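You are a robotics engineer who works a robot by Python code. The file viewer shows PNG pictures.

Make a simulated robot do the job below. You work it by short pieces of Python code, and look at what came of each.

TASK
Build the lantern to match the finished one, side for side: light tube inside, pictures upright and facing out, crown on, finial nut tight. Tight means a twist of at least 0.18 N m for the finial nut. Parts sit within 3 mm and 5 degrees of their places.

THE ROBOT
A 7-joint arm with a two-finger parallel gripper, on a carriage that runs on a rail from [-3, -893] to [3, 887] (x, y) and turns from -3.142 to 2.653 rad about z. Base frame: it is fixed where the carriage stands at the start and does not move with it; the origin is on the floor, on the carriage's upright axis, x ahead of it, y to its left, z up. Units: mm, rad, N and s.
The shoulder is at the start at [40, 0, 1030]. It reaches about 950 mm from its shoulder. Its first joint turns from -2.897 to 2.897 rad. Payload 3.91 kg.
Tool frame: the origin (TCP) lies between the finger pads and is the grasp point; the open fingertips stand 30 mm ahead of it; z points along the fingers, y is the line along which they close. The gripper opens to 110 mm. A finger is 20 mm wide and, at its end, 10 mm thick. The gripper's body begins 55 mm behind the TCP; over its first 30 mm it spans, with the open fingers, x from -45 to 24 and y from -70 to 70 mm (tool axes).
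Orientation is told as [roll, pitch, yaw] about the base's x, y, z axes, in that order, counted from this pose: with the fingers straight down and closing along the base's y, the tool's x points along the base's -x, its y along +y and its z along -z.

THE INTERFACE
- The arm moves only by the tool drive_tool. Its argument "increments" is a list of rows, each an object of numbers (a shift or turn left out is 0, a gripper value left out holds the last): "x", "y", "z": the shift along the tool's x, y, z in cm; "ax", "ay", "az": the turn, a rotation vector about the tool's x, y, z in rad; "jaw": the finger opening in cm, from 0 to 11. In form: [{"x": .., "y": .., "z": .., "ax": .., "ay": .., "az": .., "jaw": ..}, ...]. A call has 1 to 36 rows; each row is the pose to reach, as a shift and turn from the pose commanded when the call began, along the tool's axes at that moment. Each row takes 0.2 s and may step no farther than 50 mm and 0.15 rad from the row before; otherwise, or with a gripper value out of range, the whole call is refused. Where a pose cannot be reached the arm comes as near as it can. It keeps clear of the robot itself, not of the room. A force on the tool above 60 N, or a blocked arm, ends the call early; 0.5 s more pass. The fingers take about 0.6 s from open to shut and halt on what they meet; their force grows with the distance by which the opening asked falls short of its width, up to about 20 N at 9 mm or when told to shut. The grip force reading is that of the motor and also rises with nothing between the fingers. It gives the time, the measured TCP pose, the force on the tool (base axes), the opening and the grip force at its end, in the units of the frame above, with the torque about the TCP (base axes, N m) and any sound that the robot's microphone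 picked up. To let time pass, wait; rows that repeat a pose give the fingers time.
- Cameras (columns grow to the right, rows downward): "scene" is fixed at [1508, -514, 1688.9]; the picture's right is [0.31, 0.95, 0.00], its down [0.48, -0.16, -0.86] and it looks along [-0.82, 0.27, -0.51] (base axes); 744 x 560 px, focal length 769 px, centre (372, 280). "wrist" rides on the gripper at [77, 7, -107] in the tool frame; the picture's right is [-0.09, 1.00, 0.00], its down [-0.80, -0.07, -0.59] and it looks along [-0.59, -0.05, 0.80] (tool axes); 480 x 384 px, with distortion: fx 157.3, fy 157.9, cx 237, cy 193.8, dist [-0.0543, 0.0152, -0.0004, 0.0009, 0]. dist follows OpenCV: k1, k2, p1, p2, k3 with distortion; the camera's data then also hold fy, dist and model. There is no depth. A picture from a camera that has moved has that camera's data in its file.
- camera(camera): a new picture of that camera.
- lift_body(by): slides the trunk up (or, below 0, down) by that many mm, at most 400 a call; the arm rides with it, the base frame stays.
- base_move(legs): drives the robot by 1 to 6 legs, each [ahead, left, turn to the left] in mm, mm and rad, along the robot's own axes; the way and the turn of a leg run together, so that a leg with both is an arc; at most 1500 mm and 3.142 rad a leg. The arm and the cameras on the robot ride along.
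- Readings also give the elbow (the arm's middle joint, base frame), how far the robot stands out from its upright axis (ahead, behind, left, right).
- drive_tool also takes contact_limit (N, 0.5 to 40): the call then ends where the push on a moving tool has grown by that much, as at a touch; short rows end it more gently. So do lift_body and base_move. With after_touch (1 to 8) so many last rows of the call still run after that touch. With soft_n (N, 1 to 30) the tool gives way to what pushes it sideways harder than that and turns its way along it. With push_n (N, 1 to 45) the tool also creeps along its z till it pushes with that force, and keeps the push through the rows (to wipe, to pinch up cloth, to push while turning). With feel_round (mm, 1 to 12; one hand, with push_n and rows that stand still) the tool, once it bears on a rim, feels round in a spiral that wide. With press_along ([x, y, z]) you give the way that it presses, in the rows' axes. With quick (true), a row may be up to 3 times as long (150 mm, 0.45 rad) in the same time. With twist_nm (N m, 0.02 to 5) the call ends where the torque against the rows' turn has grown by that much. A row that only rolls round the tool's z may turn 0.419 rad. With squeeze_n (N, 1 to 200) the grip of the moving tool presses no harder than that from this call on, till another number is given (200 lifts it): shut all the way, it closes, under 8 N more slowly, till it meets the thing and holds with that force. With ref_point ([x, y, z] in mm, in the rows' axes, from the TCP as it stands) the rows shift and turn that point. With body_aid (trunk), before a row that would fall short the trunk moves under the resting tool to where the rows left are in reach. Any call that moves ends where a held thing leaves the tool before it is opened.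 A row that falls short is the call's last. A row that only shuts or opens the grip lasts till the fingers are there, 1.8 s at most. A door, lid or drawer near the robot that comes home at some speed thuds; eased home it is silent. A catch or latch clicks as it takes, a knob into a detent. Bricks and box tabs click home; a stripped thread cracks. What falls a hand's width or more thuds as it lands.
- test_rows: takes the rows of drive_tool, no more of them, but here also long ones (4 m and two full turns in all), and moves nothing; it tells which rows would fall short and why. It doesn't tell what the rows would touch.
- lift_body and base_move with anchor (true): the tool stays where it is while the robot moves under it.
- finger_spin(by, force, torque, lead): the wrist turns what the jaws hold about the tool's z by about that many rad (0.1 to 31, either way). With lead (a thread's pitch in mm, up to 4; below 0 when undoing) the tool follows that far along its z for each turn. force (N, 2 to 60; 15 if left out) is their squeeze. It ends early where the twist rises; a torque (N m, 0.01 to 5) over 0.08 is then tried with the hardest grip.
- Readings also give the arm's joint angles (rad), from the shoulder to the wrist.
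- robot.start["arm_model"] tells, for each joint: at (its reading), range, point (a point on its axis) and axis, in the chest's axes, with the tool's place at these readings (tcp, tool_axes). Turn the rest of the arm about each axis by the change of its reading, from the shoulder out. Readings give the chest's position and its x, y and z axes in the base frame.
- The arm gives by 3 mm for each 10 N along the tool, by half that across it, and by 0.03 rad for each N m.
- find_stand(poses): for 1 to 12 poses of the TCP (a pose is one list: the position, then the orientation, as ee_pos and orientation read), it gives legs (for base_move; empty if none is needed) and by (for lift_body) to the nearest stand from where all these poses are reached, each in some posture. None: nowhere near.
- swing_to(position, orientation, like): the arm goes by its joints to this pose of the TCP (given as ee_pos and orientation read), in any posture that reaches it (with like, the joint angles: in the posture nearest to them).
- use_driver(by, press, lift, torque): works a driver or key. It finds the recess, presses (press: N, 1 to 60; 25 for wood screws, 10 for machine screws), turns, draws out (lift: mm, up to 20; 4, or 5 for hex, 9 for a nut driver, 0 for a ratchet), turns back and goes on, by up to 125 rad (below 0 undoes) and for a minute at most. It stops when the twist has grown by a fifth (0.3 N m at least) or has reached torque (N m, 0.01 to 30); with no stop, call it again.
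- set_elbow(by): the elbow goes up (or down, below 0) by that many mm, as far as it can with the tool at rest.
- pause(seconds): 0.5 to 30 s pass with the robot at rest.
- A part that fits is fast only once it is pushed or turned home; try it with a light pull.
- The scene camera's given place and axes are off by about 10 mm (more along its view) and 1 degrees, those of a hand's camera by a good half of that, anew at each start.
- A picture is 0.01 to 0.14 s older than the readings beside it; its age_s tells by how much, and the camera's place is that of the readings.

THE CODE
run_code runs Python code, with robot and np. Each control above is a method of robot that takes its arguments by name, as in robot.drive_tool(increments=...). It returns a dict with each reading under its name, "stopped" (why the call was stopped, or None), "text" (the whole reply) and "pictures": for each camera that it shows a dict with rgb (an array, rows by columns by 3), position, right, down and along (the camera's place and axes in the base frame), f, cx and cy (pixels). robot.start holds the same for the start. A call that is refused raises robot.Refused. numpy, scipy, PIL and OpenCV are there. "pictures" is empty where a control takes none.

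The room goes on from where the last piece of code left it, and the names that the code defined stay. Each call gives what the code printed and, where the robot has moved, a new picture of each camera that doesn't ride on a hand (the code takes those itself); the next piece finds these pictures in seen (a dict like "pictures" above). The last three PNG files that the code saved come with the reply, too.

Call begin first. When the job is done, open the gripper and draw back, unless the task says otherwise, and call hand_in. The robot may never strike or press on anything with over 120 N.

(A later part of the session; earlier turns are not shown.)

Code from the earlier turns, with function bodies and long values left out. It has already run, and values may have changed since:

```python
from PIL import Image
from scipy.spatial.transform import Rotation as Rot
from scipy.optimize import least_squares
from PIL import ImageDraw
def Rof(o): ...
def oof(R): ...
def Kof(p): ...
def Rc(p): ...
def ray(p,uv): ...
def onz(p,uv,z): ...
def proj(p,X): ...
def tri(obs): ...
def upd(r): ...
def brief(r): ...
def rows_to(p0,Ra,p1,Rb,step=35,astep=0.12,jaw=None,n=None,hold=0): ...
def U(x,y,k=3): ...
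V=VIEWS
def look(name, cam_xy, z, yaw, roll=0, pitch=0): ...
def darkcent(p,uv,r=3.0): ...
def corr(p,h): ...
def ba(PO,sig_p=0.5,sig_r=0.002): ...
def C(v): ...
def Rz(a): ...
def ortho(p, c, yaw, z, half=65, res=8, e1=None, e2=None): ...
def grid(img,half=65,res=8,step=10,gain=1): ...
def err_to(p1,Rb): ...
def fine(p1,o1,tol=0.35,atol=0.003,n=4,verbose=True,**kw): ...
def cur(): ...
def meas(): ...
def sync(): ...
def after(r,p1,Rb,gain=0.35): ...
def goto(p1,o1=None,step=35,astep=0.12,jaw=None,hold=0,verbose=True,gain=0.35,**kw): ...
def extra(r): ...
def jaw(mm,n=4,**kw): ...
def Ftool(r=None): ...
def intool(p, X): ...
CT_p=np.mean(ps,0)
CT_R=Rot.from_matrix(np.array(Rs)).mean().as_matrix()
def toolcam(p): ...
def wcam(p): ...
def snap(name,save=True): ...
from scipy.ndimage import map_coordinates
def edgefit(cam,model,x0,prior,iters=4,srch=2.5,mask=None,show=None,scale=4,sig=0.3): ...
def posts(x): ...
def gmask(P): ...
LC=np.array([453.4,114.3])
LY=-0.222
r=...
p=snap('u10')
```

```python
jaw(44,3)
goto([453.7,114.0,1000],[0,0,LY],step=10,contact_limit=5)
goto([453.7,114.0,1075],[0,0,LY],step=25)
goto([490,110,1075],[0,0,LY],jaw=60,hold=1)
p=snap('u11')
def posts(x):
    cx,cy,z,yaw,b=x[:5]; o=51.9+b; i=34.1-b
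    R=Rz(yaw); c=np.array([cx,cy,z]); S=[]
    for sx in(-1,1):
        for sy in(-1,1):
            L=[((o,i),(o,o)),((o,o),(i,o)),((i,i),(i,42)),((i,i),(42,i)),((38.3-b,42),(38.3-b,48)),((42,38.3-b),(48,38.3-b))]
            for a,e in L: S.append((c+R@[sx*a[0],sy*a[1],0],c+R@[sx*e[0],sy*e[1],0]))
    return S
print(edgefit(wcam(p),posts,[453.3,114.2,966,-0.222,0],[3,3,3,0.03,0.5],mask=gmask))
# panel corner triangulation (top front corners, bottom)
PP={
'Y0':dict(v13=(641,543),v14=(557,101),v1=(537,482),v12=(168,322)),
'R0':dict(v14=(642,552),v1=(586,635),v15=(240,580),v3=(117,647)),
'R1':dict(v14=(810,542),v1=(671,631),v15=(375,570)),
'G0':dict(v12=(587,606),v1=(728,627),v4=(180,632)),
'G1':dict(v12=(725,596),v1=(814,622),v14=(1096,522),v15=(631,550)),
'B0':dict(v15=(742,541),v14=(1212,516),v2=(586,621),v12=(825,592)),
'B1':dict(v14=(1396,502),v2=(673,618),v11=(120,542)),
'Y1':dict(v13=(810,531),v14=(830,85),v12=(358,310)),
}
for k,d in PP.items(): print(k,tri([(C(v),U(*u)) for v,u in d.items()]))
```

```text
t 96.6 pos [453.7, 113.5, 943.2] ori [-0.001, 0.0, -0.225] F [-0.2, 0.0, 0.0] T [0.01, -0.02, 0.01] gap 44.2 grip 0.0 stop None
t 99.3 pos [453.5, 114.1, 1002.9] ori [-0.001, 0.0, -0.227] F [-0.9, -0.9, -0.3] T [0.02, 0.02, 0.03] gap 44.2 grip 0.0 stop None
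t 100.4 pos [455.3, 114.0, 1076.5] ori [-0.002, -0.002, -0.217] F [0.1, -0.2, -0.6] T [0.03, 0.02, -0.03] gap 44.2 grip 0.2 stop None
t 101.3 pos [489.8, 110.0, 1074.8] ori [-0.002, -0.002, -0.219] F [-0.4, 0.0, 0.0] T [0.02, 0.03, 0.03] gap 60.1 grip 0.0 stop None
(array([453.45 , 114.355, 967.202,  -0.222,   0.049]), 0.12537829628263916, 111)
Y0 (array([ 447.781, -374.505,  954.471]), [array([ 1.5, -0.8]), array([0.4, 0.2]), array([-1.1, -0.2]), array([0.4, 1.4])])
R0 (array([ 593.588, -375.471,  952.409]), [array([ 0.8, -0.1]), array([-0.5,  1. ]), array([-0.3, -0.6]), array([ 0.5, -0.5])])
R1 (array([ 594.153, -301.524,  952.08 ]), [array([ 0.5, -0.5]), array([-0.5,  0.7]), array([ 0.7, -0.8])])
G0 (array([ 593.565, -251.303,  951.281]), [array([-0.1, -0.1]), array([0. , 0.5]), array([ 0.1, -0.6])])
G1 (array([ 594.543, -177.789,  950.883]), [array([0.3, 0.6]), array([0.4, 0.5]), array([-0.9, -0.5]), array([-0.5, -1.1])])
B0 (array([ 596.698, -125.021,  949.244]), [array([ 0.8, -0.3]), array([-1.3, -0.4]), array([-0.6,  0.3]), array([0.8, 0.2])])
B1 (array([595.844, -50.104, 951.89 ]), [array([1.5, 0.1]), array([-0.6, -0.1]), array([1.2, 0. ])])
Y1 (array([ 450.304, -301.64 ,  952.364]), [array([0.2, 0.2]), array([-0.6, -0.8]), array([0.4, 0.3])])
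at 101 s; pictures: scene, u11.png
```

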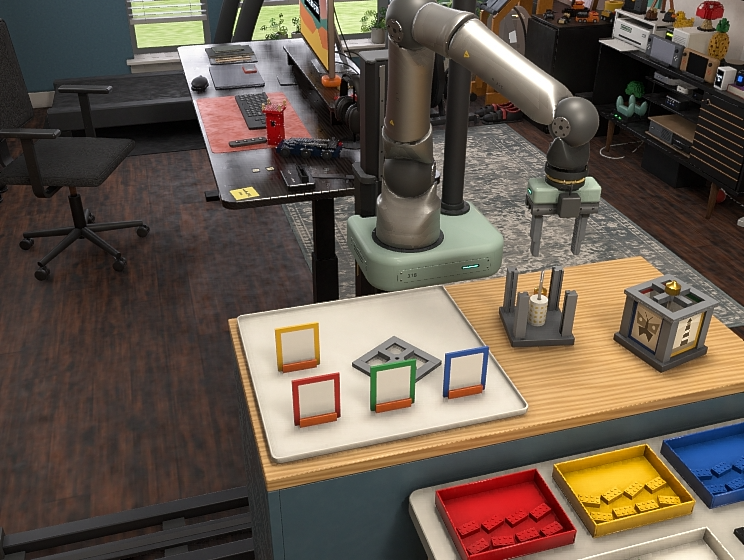

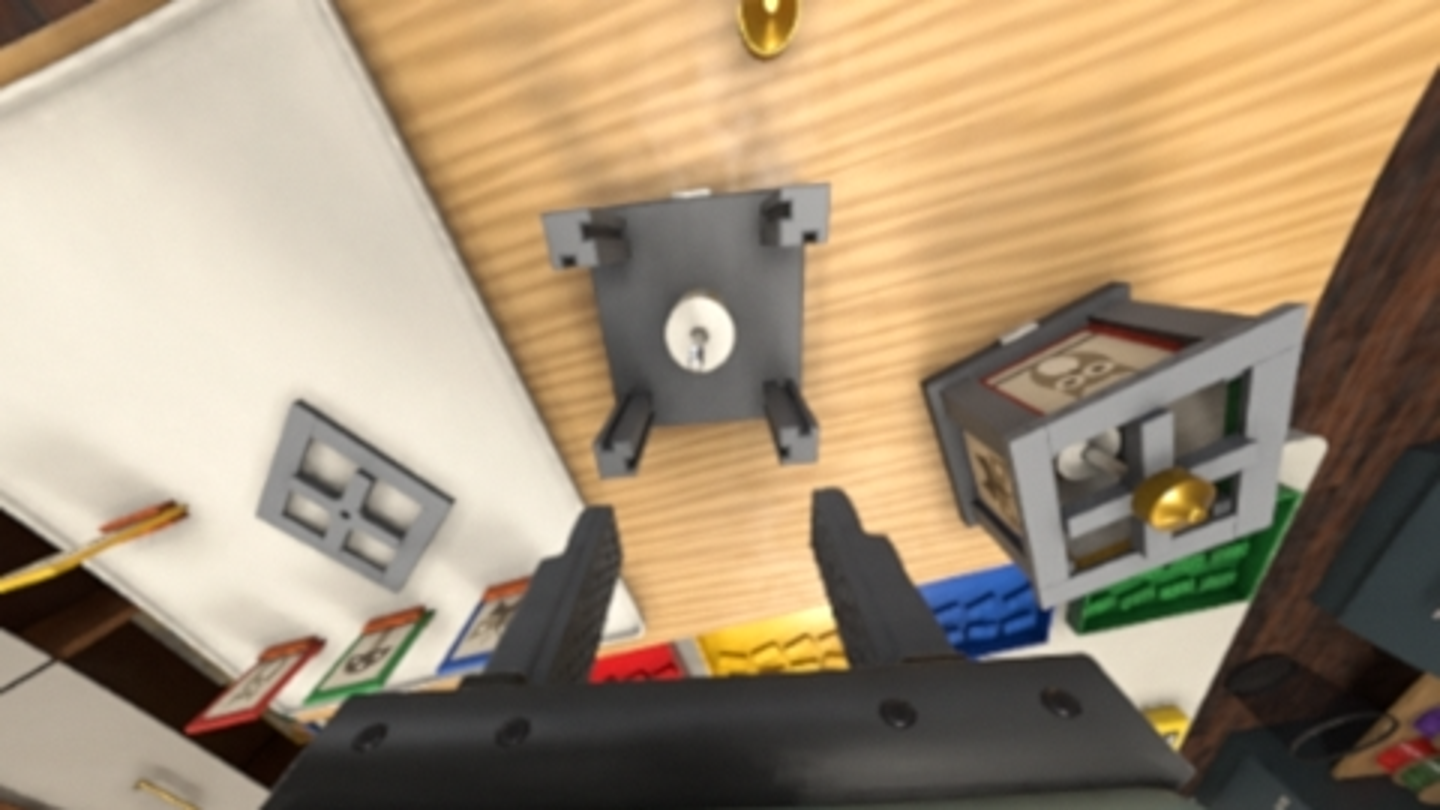

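```python
def box_sil(c,R,hs,cam_pos,skip_bottom=0,allvis=False):
    # silhouette edges (as index info) of a box
    E=[]
    for ax in range(3):
        a,b=[k for k in range(3) if k!=ax]
        for sa in(-1,1):
            for sb in(-1,1):
                loc=R.T@(cam_pos-c)
                va=sa*loc[a]>hs[a]; vb=sb*loc[b]>hs[b]
                if (va!=vb) or (allvis and va and vb): E.append((ax,a,b,sa,sb))
    return E
def box_edges(c,R,hs,E,zcut=0):
    S=[]
    for ax,a,b,sa,sb in E:
        A=np.zeros(3);A[a]=sa*hs[a];A[b]=sb*hs[b];B=A.copy();A[ax]=-hs[ax];B[ax]=hs[ax]
        if zcut:
            if ax==2: A[2]+=zcut
            elif A[2]<0: continue
        S.append((c+R@A,c+R@B))
    return S
def multifit(cams,models,x0,prior,masks=None,iters=5,srch=3,sig=0.3,show=None):
    x=np.array(x0,float);x0=x.copy();D=[]
    for cam,model in zip(cams,models):
        ts=[]
        for i,(A,B) in enumerate(model(x)):
            L=np.linalg.norm(np.diff(proj(cam,[A,B]),axis=0)); n=min(40,int((L-2.5)//1.2))
            if n>=1:
                for t in (np.linspace(1.5/L,1-1.5/L,n) if n>1 else [0.5]): ts.append((i,t))
        D.append((np.array([i for i,t in ts]),np.array([t for i,t in ts])[:,None]))
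    def pts(k,x,dt=0):
        I,T=D[k];S=np.array(models[k](x)); return proj(cams[k],S[I,0]*(1-T-dt)+S[I,1]*(T+dt))
    for it in range(iters):
        M=[]
        for k,cam in enumerate(cams):
            img=cam['rgb'].astype(float)
            P=pts(k,x); Dd=pts(k,x,0.01)-P; Dd/=np.linalg.norm(Dd,axis=1)[:,None]; N=np.c_[-Dd[:,1],Dd[:,0]]
            sr=srch if it<2 else min(srch,1.25)
            ss=np.arange(-sr-.5,sr+.51,0.125); Q=P[:,None,:]+ss[None,:,None]*N[:,None,:]
            prof=np.stack([map_coordinates(img[...,c],[Q[...,1],Q[...,0]],order=3,mode='nearest') for c in range(3)],-1)
            G=np.linalg.norm(prof[:,8:]-prof[:,:-8],axis=-1); sc=ss[4:-4]
            j=G.argmax(1); off=sc[j]; g=G.max(1)
            ok=(j>0)&(j<len(sc)-1)&(g>10)&(P[:,0]>2)&(P[:,0]<cam['rgb'].shape[1]-3)&(P[:,1]>2)&(P[:,1]<cam['rgb'].shape[0]-3)
            if masks is not None and masks[k] is not None: ok&=~masks[k](P)
            M.append((P+off[:,None]*N,N,np.minimum(g/40,1)**.5,ok))
        def f(x): return np.concatenate([(((pts(k,x)-E)*N).sum(1)*w/sig)[ok] for k,(E,N,w,ok) in enumerate(M)]+[(x-x0)/np.array(prior)])
        sol=least_squares(f,x,loss='cauchy',x_scale=np.array(prior)); x=sol.x
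    rs=[float(np.median(np.abs(((pts(k,x)-E)*N).sum(1)[ok])).round(2)) if ok.any() else None for k,(E,N,w,ok) in enumerate(M)]
    if show:
        tiles=[]
        for k,cam in enumerate(cams):
            P=pts(k,x); sz=np.array(cam['rgb'].shape[1::-1]); lo=np.maximum(P.min(0)-12,0).astype(int); hi=np.minimum(P.max(0)+12,sz).astype(int)
            scale=max(2,min(10,int((1000 if len(cams)==1 else 600)/max(hi-lo))))
            im=Image.fromarray(cam['rgb']).crop((*lo,*hi)).resize(tuple((hi-lo)*scale),Image.BICUBIC);d=ImageDraw.Draw(im)
            for A,B in models[k](x):
                L=(proj(cam,np.linspace(A,B,8))-lo+.5)*scale-.5; d.line([tuple(a) for a in L],fill=(0,255,255))
            for e in M[k][0][M[k][3]]:
                e=(e-lo+.5)*scale-.5; d.ellipse([e[0]-1,e[1]-1,e[0]+1,e[1]+1],fill=(255,0,255))
            tiles.append(im)
        montage(tiles,show)
    return x,rs
def montage(tiles,name,cols=3):
    w=max(t.size[0] for t in tiles);h=max(t.size[1] for t in tiles);cols=min(cols,len(tiles));rows=-(-len(tiles)//cols)
    im=Image.new('RGB',(w*cols,h*rows))
    for i,t in enumerate(tiles): im.paste(t,((i%cols)*w,(i//cols)*h))
    im.save(name)
_m=Image.new('L',(1440,1152));_d=ImageDraw.Draw(_m)
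_d.polygon([(0,1152),(250,800),(335,678),(370,672),(440,562),(505,505),(540,505),(557,560),(500,680),(945,652),(882,540),(888,478),(925,476),(1000,526),(1105,640),(1205,770),(1440,1152)],fill=255)
_m=np.array(_m)
def openmask(P):
    Q=np.clip(((P+.5)*3).astype(int),0,[1439,1151]); return _m[Q[:,1],Q[:,0]]>0
PH=88.
def panel_box(x):
    cx,cy,zt,yaw,lean,w,t=x[:7]; R=Rz(yaw)@Rot.from_euler('y',lean).as_matrix()
    return np.array([cx,cy,zt])-R@[0,0,PH/2],R,np.array([t/2,w/2,PH/2])
def panel_model(cam,x0,zcut=18):
    c,R,hs=panel_box(x0);E=box_sil(c,R,hs,cam['position'])
    return lambda x: box_edges(*panel_box(x),E,zcut)
PAN={}
for k,x0,vs in (('Y',[450,-338,952,0,0,74,4.5],['v1','v12','v13','v14','v15']),('R',[592,-338.5,952,0,0,74,4.5],['v1','v14','v15','v4','v2']),('G',[592,-214.5,952,0,0,74,4.5],['v1','v12','v14','v15','v4']),('B',[593,-88,952,0,0,74,4.5],['v2','v14','v15','v11','v12'])):
    cams=[C(v) for v in vs]
    PAN[k],rs=multifit(cams,[panel_model(c,x0) for c in cams],x0,[3,3,3,.03,.03,2,1],masks=[openmask]*len(cams),show='fit%s.png'%k)
    print(k,PAN[k],rs)
```

```text
Y [ 448.988 -339.088  951.014   -0.013   -0.002   73.462    4.54 ] [0.37, 0.38, 0.13, 0.13, 0.25]
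R [ 593.769 -339.656  951.384    0.001   -0.002   73.915    3.678] [0.37, 0.12, 0.12, 0.61, 0.31]
G [ 594.384 -214.801  949.158   -0.004   -0.      73.752    3.845] [0.14, 0.25, 0.16, 0.49, 0.11]
B [594.868 -89.596 951.801  -0.005  -0.002  73.683   3.487] [0.24, 0.12, 0.12, 0.12, 0.15]
at 101 s; pictures: fitR.png, fitG.png, fitB.png
```

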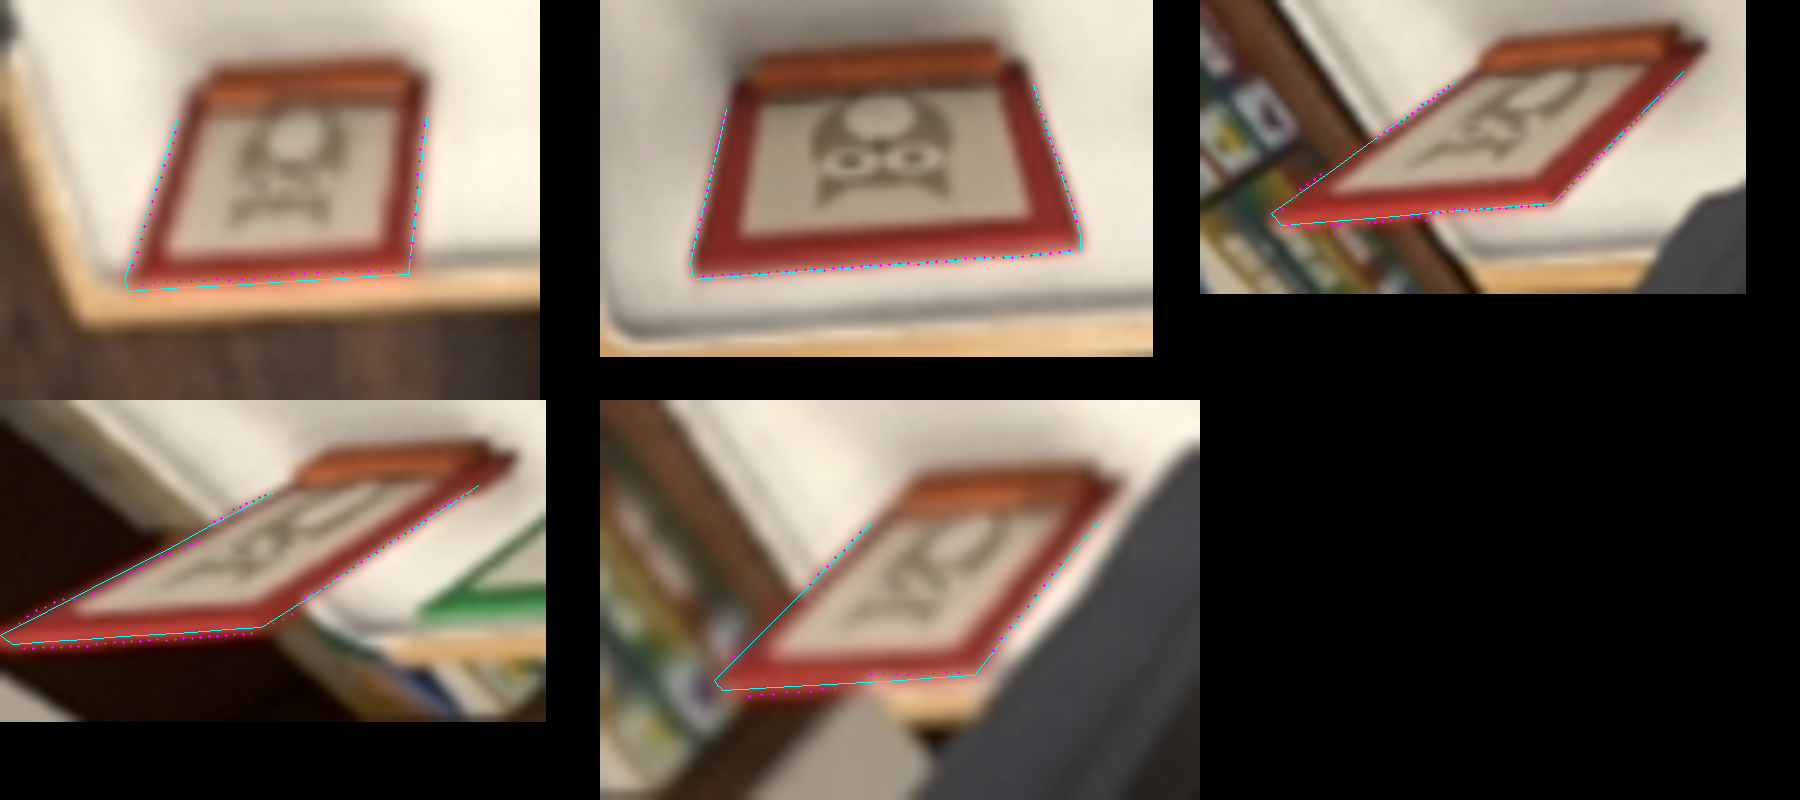

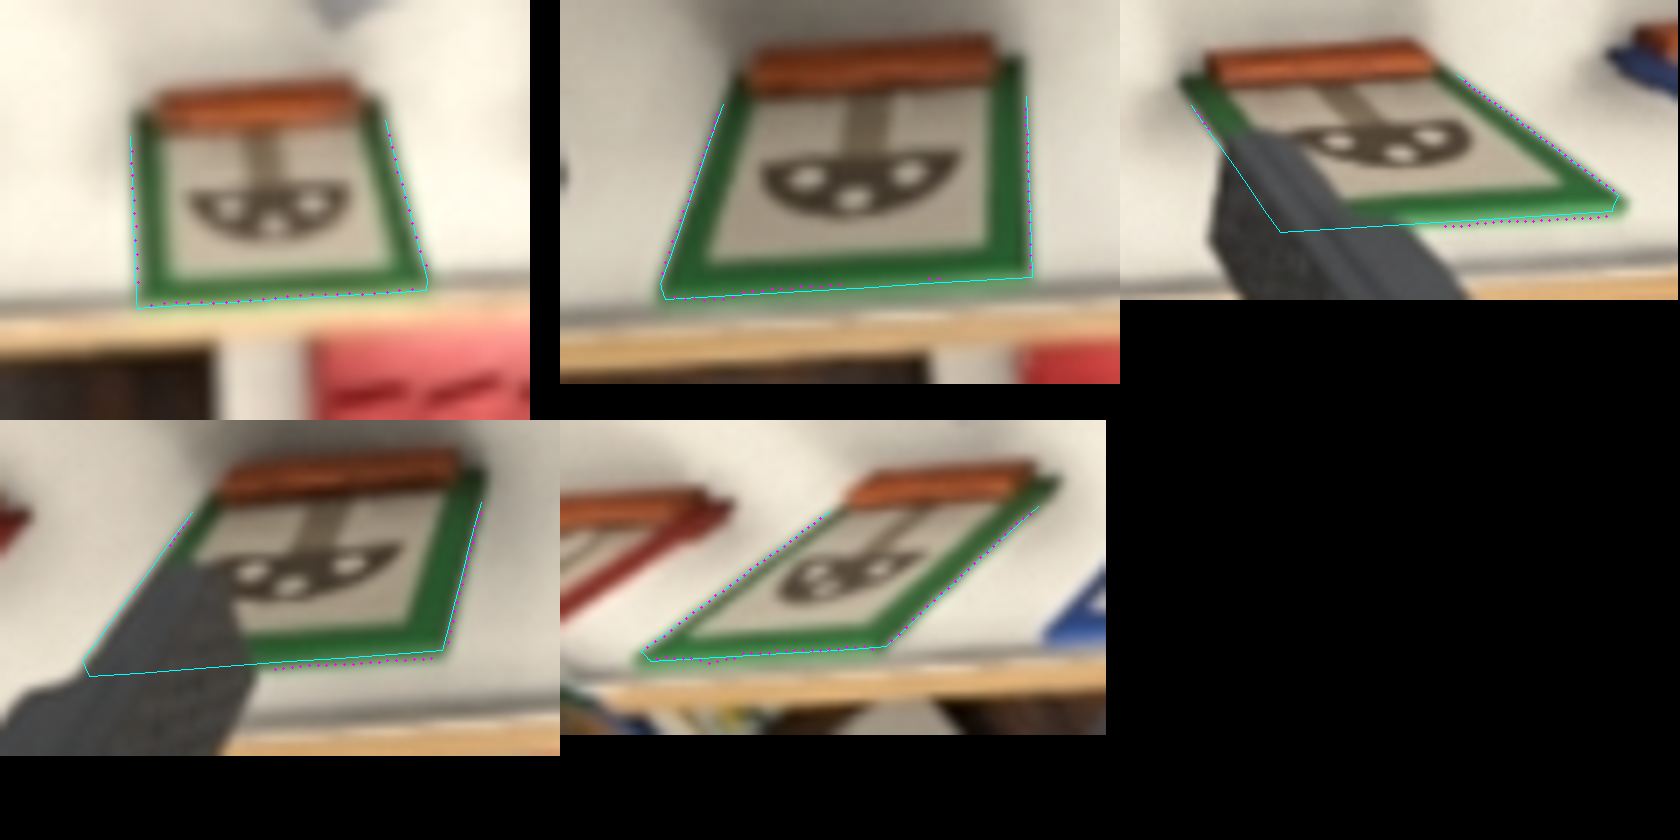

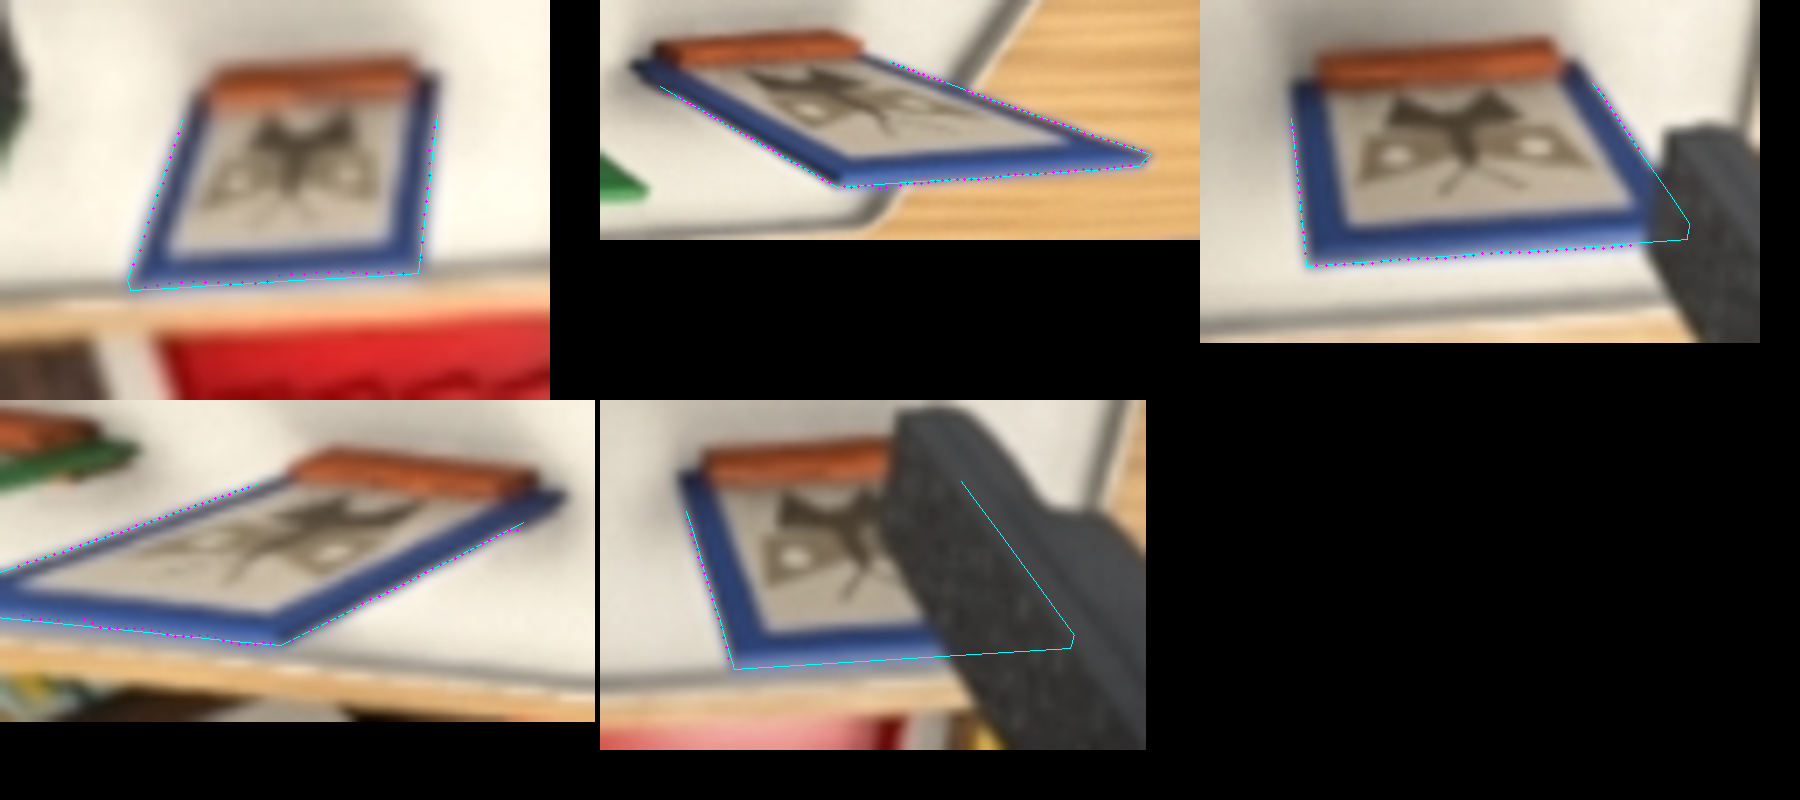

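```python
def fitpanel(name,x0,show='a.png',zcut=18,mask=None):
    c=wcam(V[name])
    x,rs=multifit([c],[panel_model(c,x0,zcut)],x0,[2,1,1,.02,.02,.3,.5],masks=[mask or (lambda P:P[:,1]>215)],show=show)
    print(x,rs);return x
goto([594,-89.6,1075],[0,0,-np.pi/2],jaw=30)
goto([594,-89.6,1005],[0,0,-np.pi/2],step=15,hold=1)
snap('b1')
xB=fitpanel('b1',[594.3,-89.6,951,0,0,74,4])
```

```text
t 104.2 pos [595.9, -89.4, 1072.4] ori [-0.001, 0.001, -1.567] F [-0.3, -1.0, 0.2] T [0.01, 0.01, 0.02] gap 29.8 grip 0.0 stop None
t 105.7 pos [593.4, -89.9, 1005.8] ori [0.0, -0.001, -1.574] F [0.4, -0.5, 0.9] T [0.0, 0.0, -0.01] gap 29.8 grip 0.2 stop None
[595.709 -92.013 951.059   0.      0.008  73.983   3.309] [0.14]
at 106 s; pictures: scene, b1.png, a.png
```

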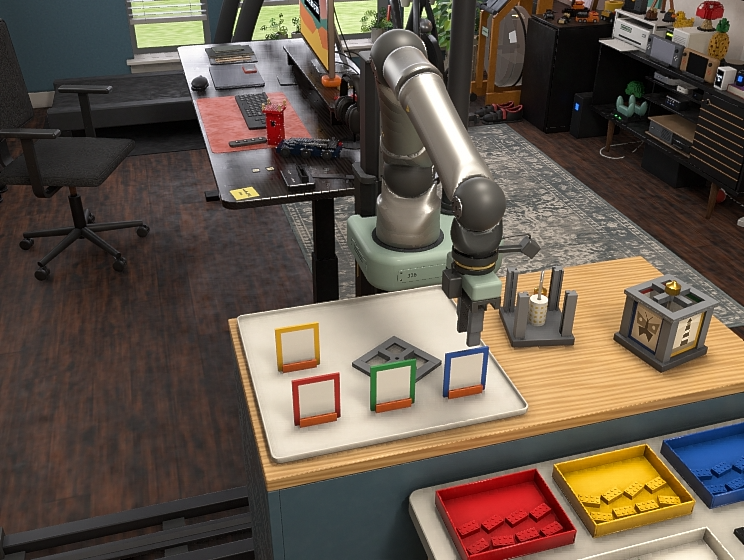

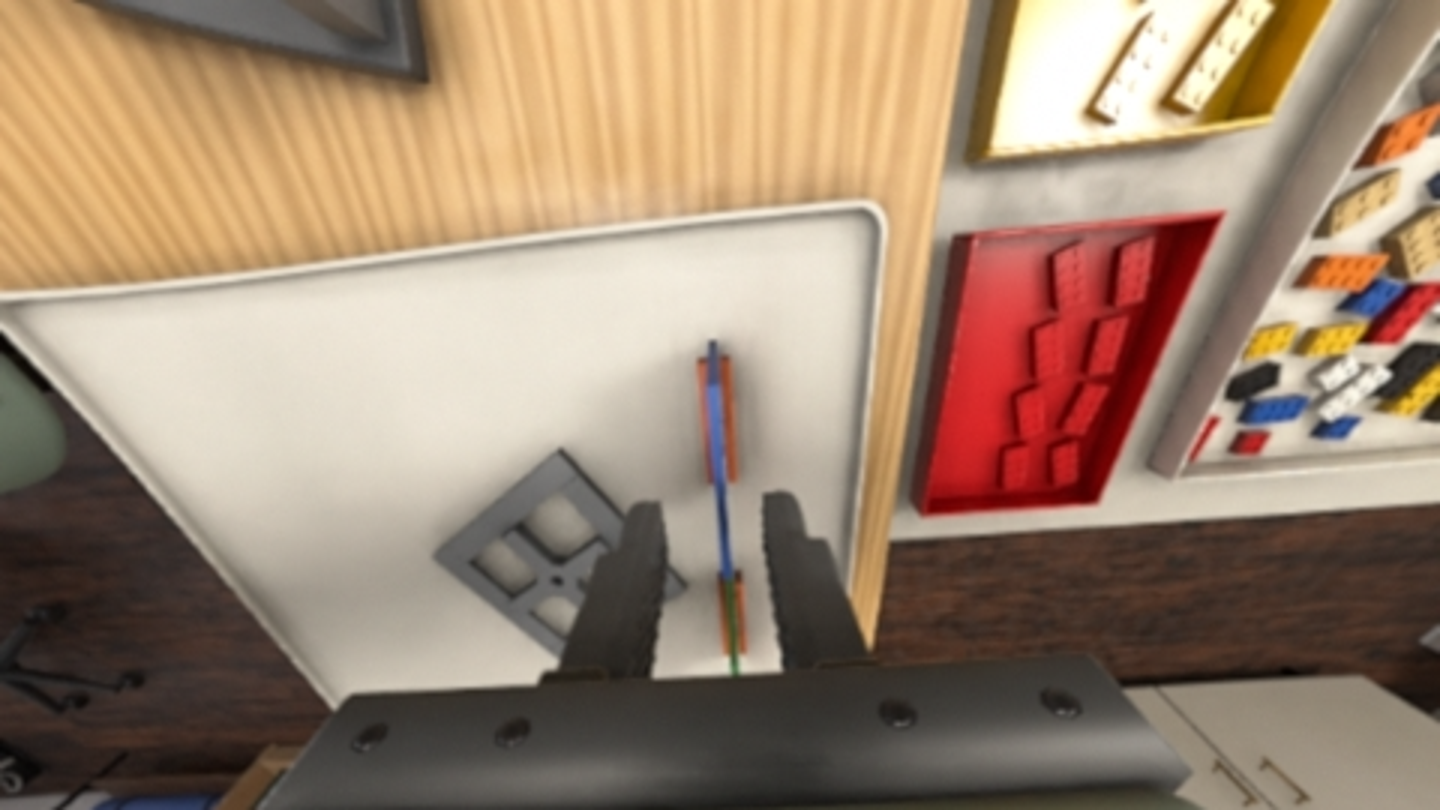

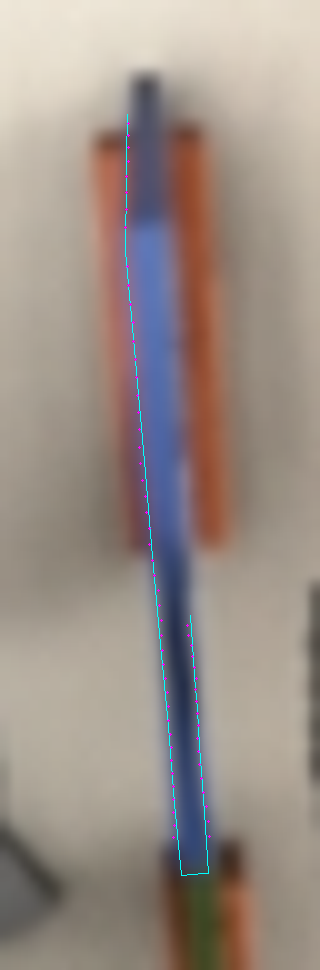

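```python
c=wcam(V['b1'])
t1=grid(ortho(c,[594.3,-89.6],0,951,45,8),45,8,5)
t2=grid(ortho(c,[594.3,-89.6],0,863,45,8),45,8,5)
montage([t1,t2],'a.png')
goto([595.2,-89.8,985],[0,0,-np.pi/2],step=8,jaw=24)
r=goto([595.2,-89.8,957],[0,0,-np.pi/2],step=5,contact_limit=3,hold=1)
p=snap('b2')
q=toolcam(p)
def tool_ortho(p,z,half=45,res=8,c=(0,0),gain=1.3):
    q=toolcam(p)
    return grid(ortho(q,c,0,z,half,res,e1=np.array([-1.,0,0]),e2=np.array([0,1.,0])),half,res,5,gain)
montage([tool_ortho(p,cur()[0][2]-951),tool_ortho(p,cur()[0][2]-863)],'b.png')
```

```text
t 106.7 pos [593.1, -90.2, 985.7] ori [0.0, -0.001, -1.576] F [-0.2, 0.9, -0.3] T [-0.03, 0.0, -0.01] gap 23.7 grip 0.1 stop None
t 108.3 pos [596.4, -87.4, 956.0] ori [0.0, -0.001, -1.574] F [0.3, 0.2, 0.3] T [-0.03, -0.01, -0.01] gap 23.7 grip 0.0 stop None
at 108 s; pictures: scene, a.png, b2.png, b.png
```

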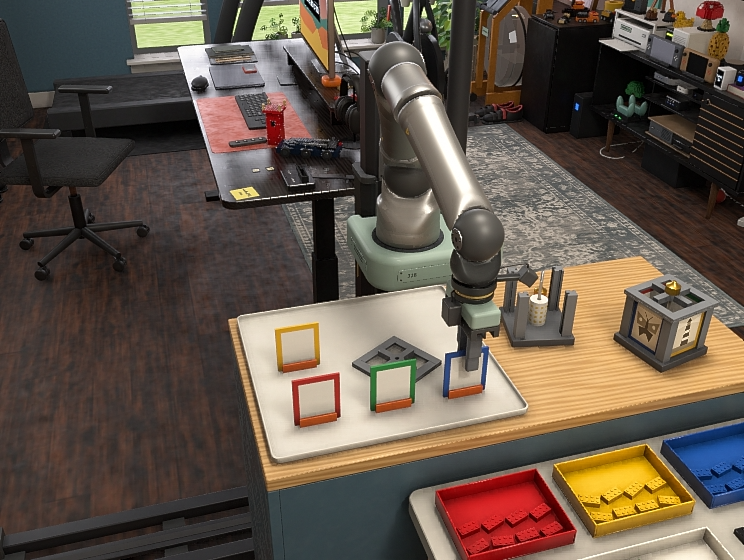

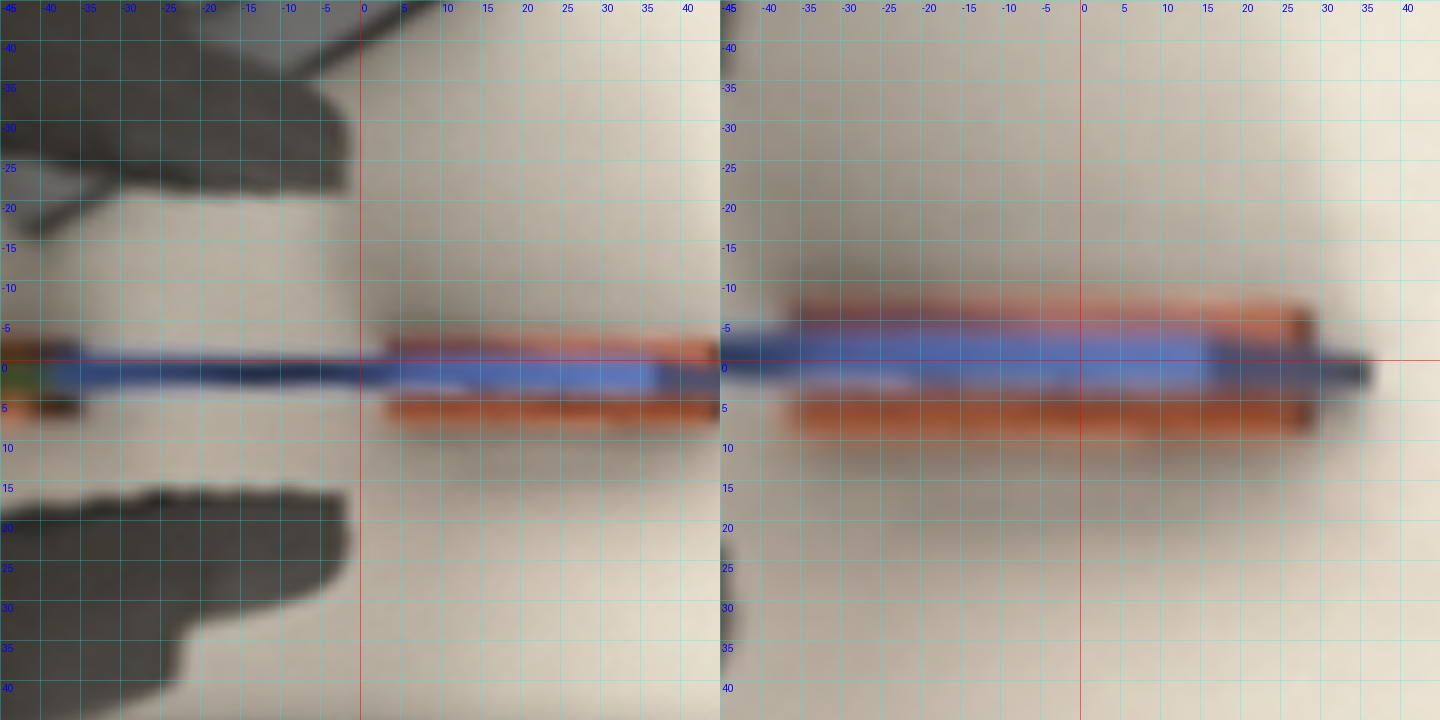

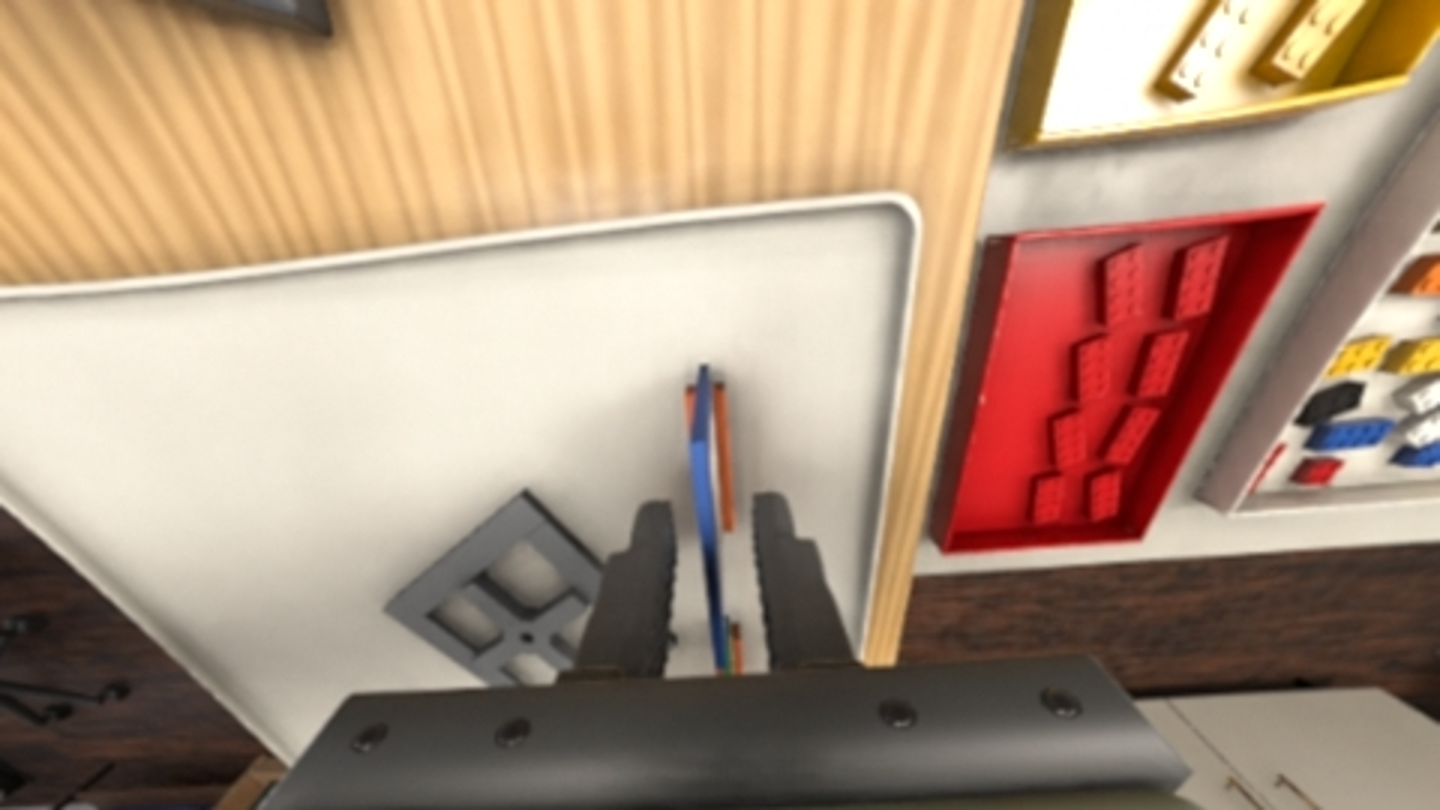

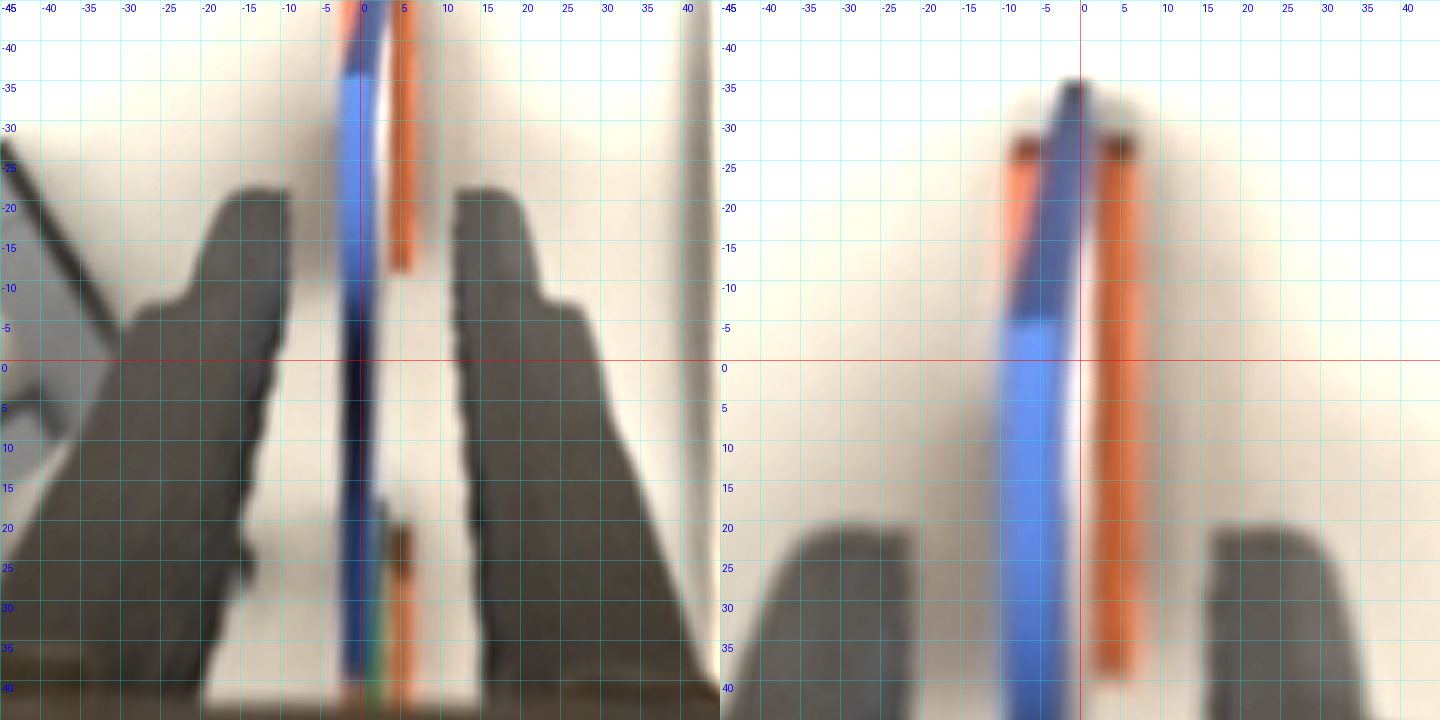

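```python
def rel(dt,n=1,hold=1,rv=(0,0,0),**kw):
    p0,Ra=cur(); return goto(p0+Ra@np.array(dt,float),Ra@Rot.from_rotvec(rv).as_matrix(),hold=hold,**kw)
rel([-1.3,-0.3,0],jaw=12)
jaw(0,5,squeeze_n=18)
p=snap('b3',save=False); zg=cur()[0][2]; print(zg)
r=rel([0,0,-25],step=3,contact_limit=6)
r=rel([0,0,-50],step=12)
p2=snap('b4')
montage([tool_ortho(p,zg-951),tool_ortho(p,zg-863),tool_ortho(p2,zg-951),tool_ortho(p2,zg-863)],'b.png',2)
```

```text
t 109.0 pos [595.4, -90.7, 956.8] ori [0.001, 0.0, -1.567] F [-0.2, -0.5, -0.3] T [0.02, 0.01, 0.02] gap 11.9 grip 0.1 stop None
t 110.6 pos [595.4, -90.7, 956.8] ori [0.001, 0.0, -1.567] F [-0.3, -0.1, 0.2] T [-0.01, 0.0, 0.0] gap 3.6 grip 20.0 stop None
956.4752958210061
t 112.8 pos [596.2, -89.2, 982.8] ori [0.001, 0.0, -1.567] F [0.4, 0.3, 0.7] T [-0.01, 0.0, 0.0] gap 3.6 grip 20.1 stop None
t 114.4 pos [592.2, -89.1, 1032.2] ori [0.001, 0.0, -1.567] F [-0.2, -0.6, -0.9] T [0.01, -0.02, -0.01] gap 3.6 grip 20.0 stop None
at 114 s; pictures: scene, b4.png, b.png
```

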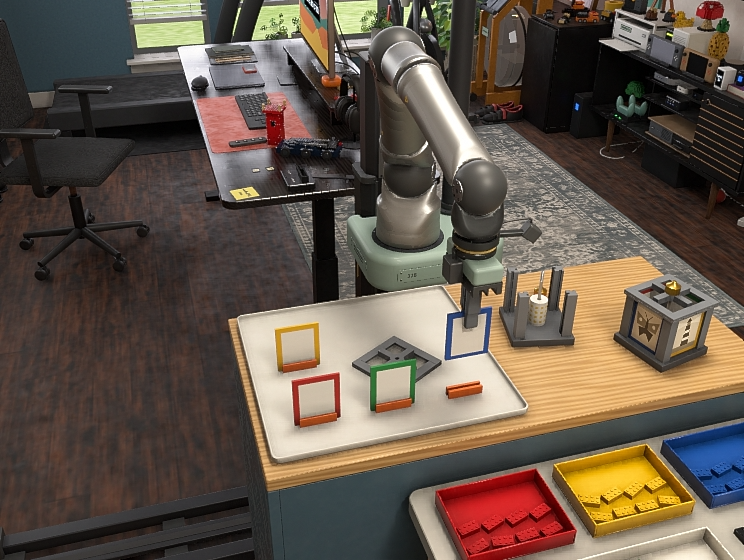

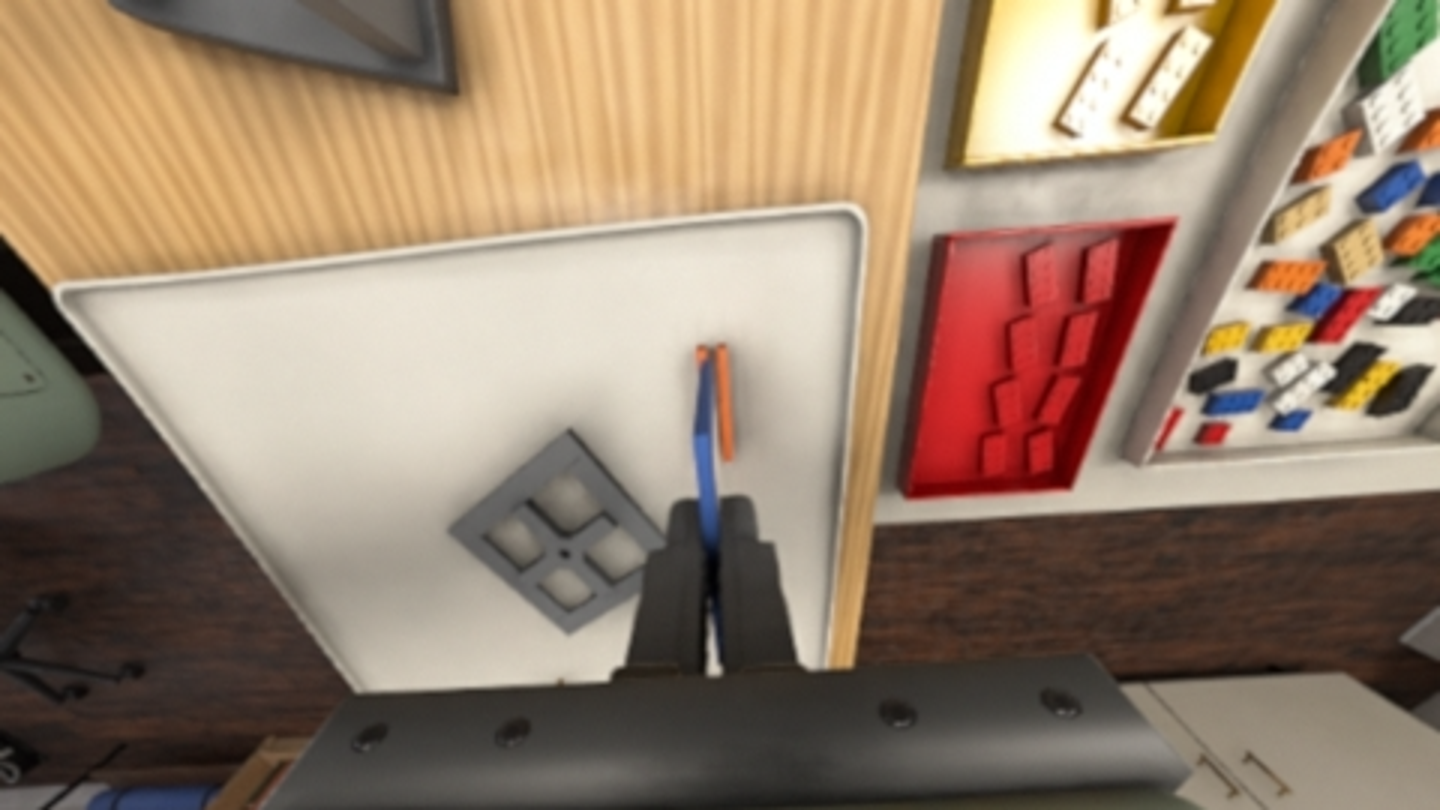

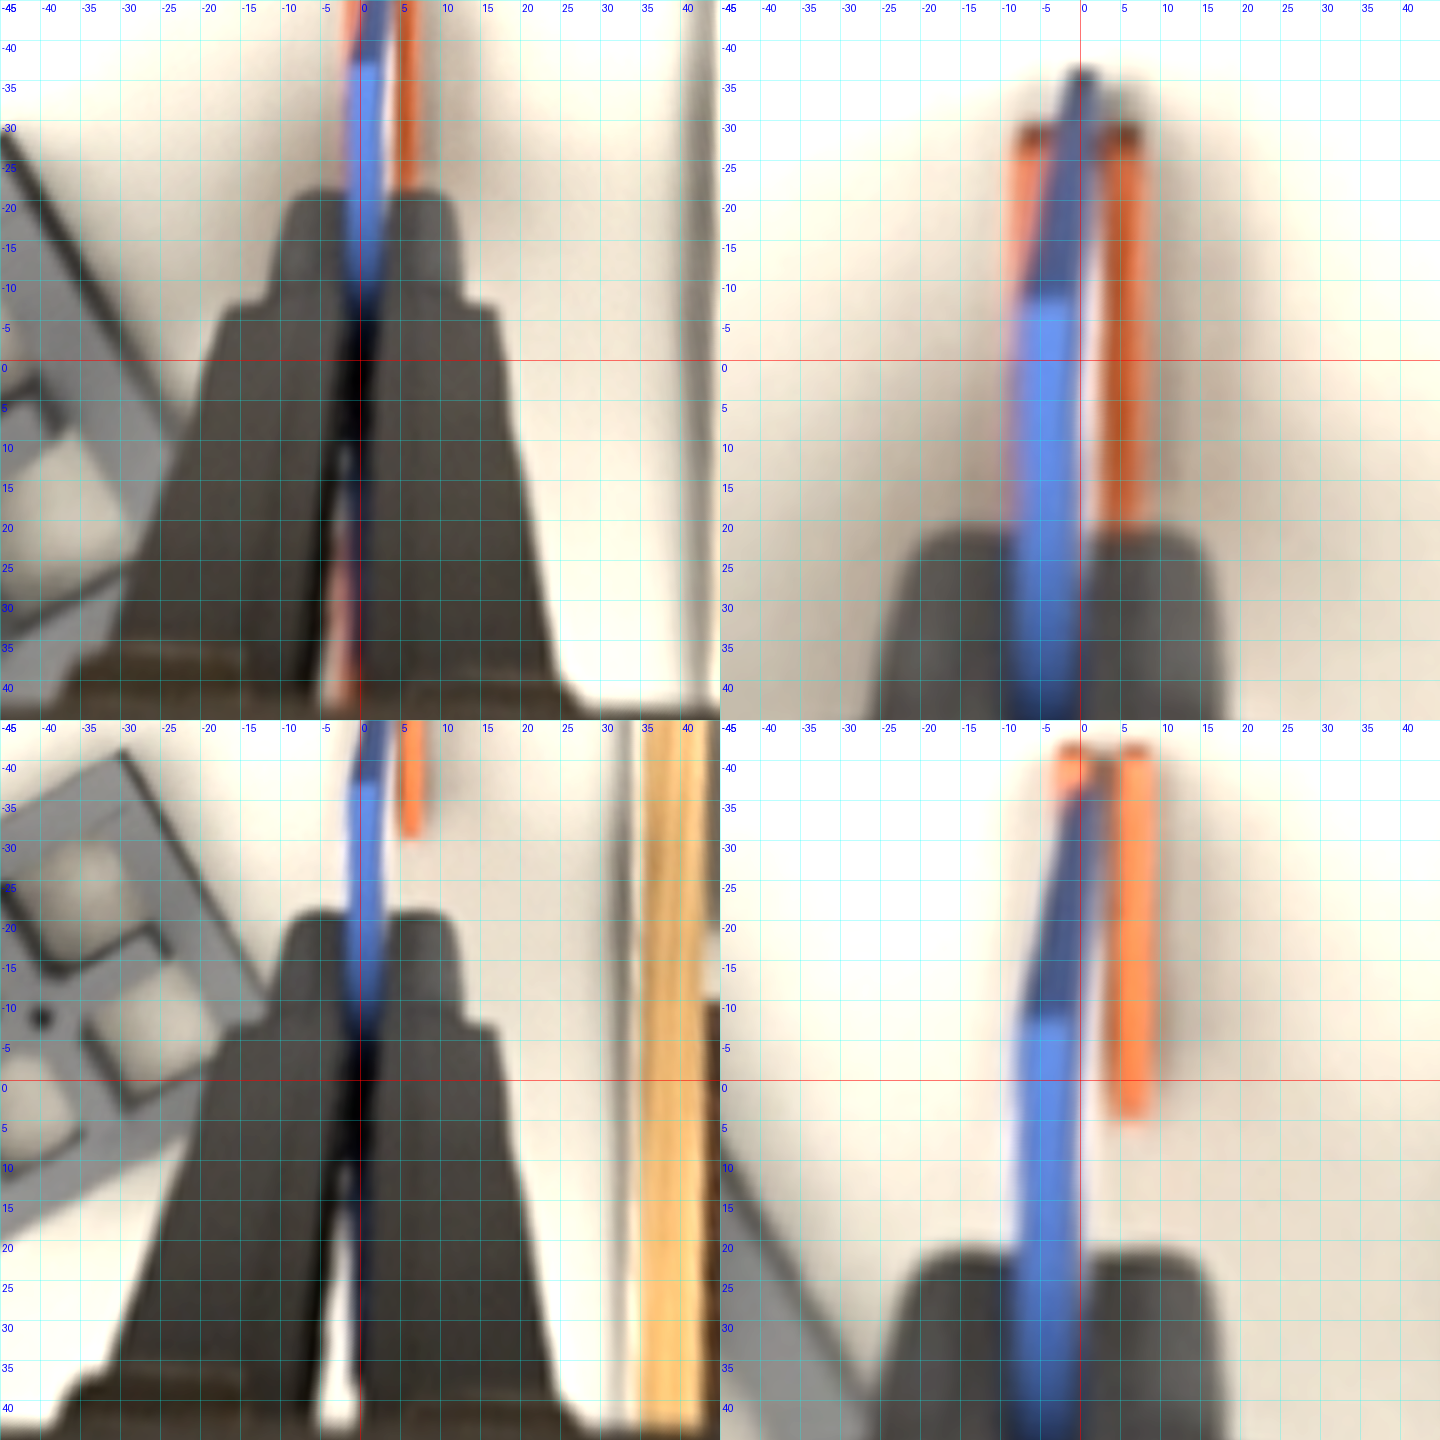

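```python
def slot(k):
    n={'R':(-1,0),'Y':(1,0),'B':(0,-1),'G':(0,1)}[k]
    return LC+(Rz(LY)@np.array([n[0]*45,n[1]*45,0]))[:2]
def estcam(p):
    e,R=p['est'];q=dict(p);q['position']=e+R@CT_p;q['right'],q['down'],q['along']=(R@CT_R).T;return q
def heldmask(P):
    x=P[:,0];y=P[:,1]
    return (y>215)|((y>160)&(np.abs(x-237)<17+(y-160)*0.3))|((y>112)&(np.abs(x-236)<6))
def measure_slot(name,k,off,show='a.png'):
    p=V[name];c=estcam(p);e,R=p['est']
    x,rs,n=edgefit(c,posts,[*LC,967.2,LY,0.05],[3,3,1.0,0.03,0.1],mask=heldmask,show=show,iters=5)
    nn={'R':(-1,0),'Y':(1,0),'B':(0,-1),'G':(0,1)}[k]
    S=np.array([x[0],x[1],x[2]])+Rz(x[3])@np.array([nn[0]*45,nn[1]*45,0])
    St=R.T@(S-e); yaw=oof(R)[2]; dyaw=(x[3]-yaw+np.pi/4)%(np.pi/2)-np.pi/4
    print('fit',x,rs,n,'slot in tool',St,'need move',St[:2]-off,'dyaw',round(dyaw,4))
    return St[:2]-off,dyaw
rel([0,0,-70],step=20,hold=0)
goto([*slot('B'),1102],[0,0,LY],step=25,astep=0.1)
goto([*slot('B'),1069],[0,0,LY],step=8,hold=1)
snap('b5')
OFF=np.array([0.0,0.4])
d,dy=measure_slot('b5','B',OFF)
```

```text
t 115.7 pos [594.3, -90.8, 1103.2] ori [0.001, 0.0, -1.567] F [-0.4, -0.4, 0.2] T [0.01, -0.01, -0.01] gap 3.6 grip 19.8 stop None
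t 119.0 pos [446.2, 70.9, 1100.3] ori [0.0, 0.004, -0.223] F [0.2, 0.7, -0.2] T [-0.01, 0.03, -0.02] gap 3.6 grip 19.8 stop None
t 120.3 pos [443.5, 68.9, 1070.9] ori [-0.001, -0.004, -0.224] F [0.1, 0.2, -0.6] T [0.01, 0.0, -0.02] gap 3.6 grip 19.8 stop None
fit [453.626 115.125 965.073  -0.219  -0.025] 0.12739330920125372 75 slot in tool [  0.107   1.404 104.591] need move [0.107 1.004] dyaw 0.0034
at 120 s; pictures: scene, b5.png, a.png
```

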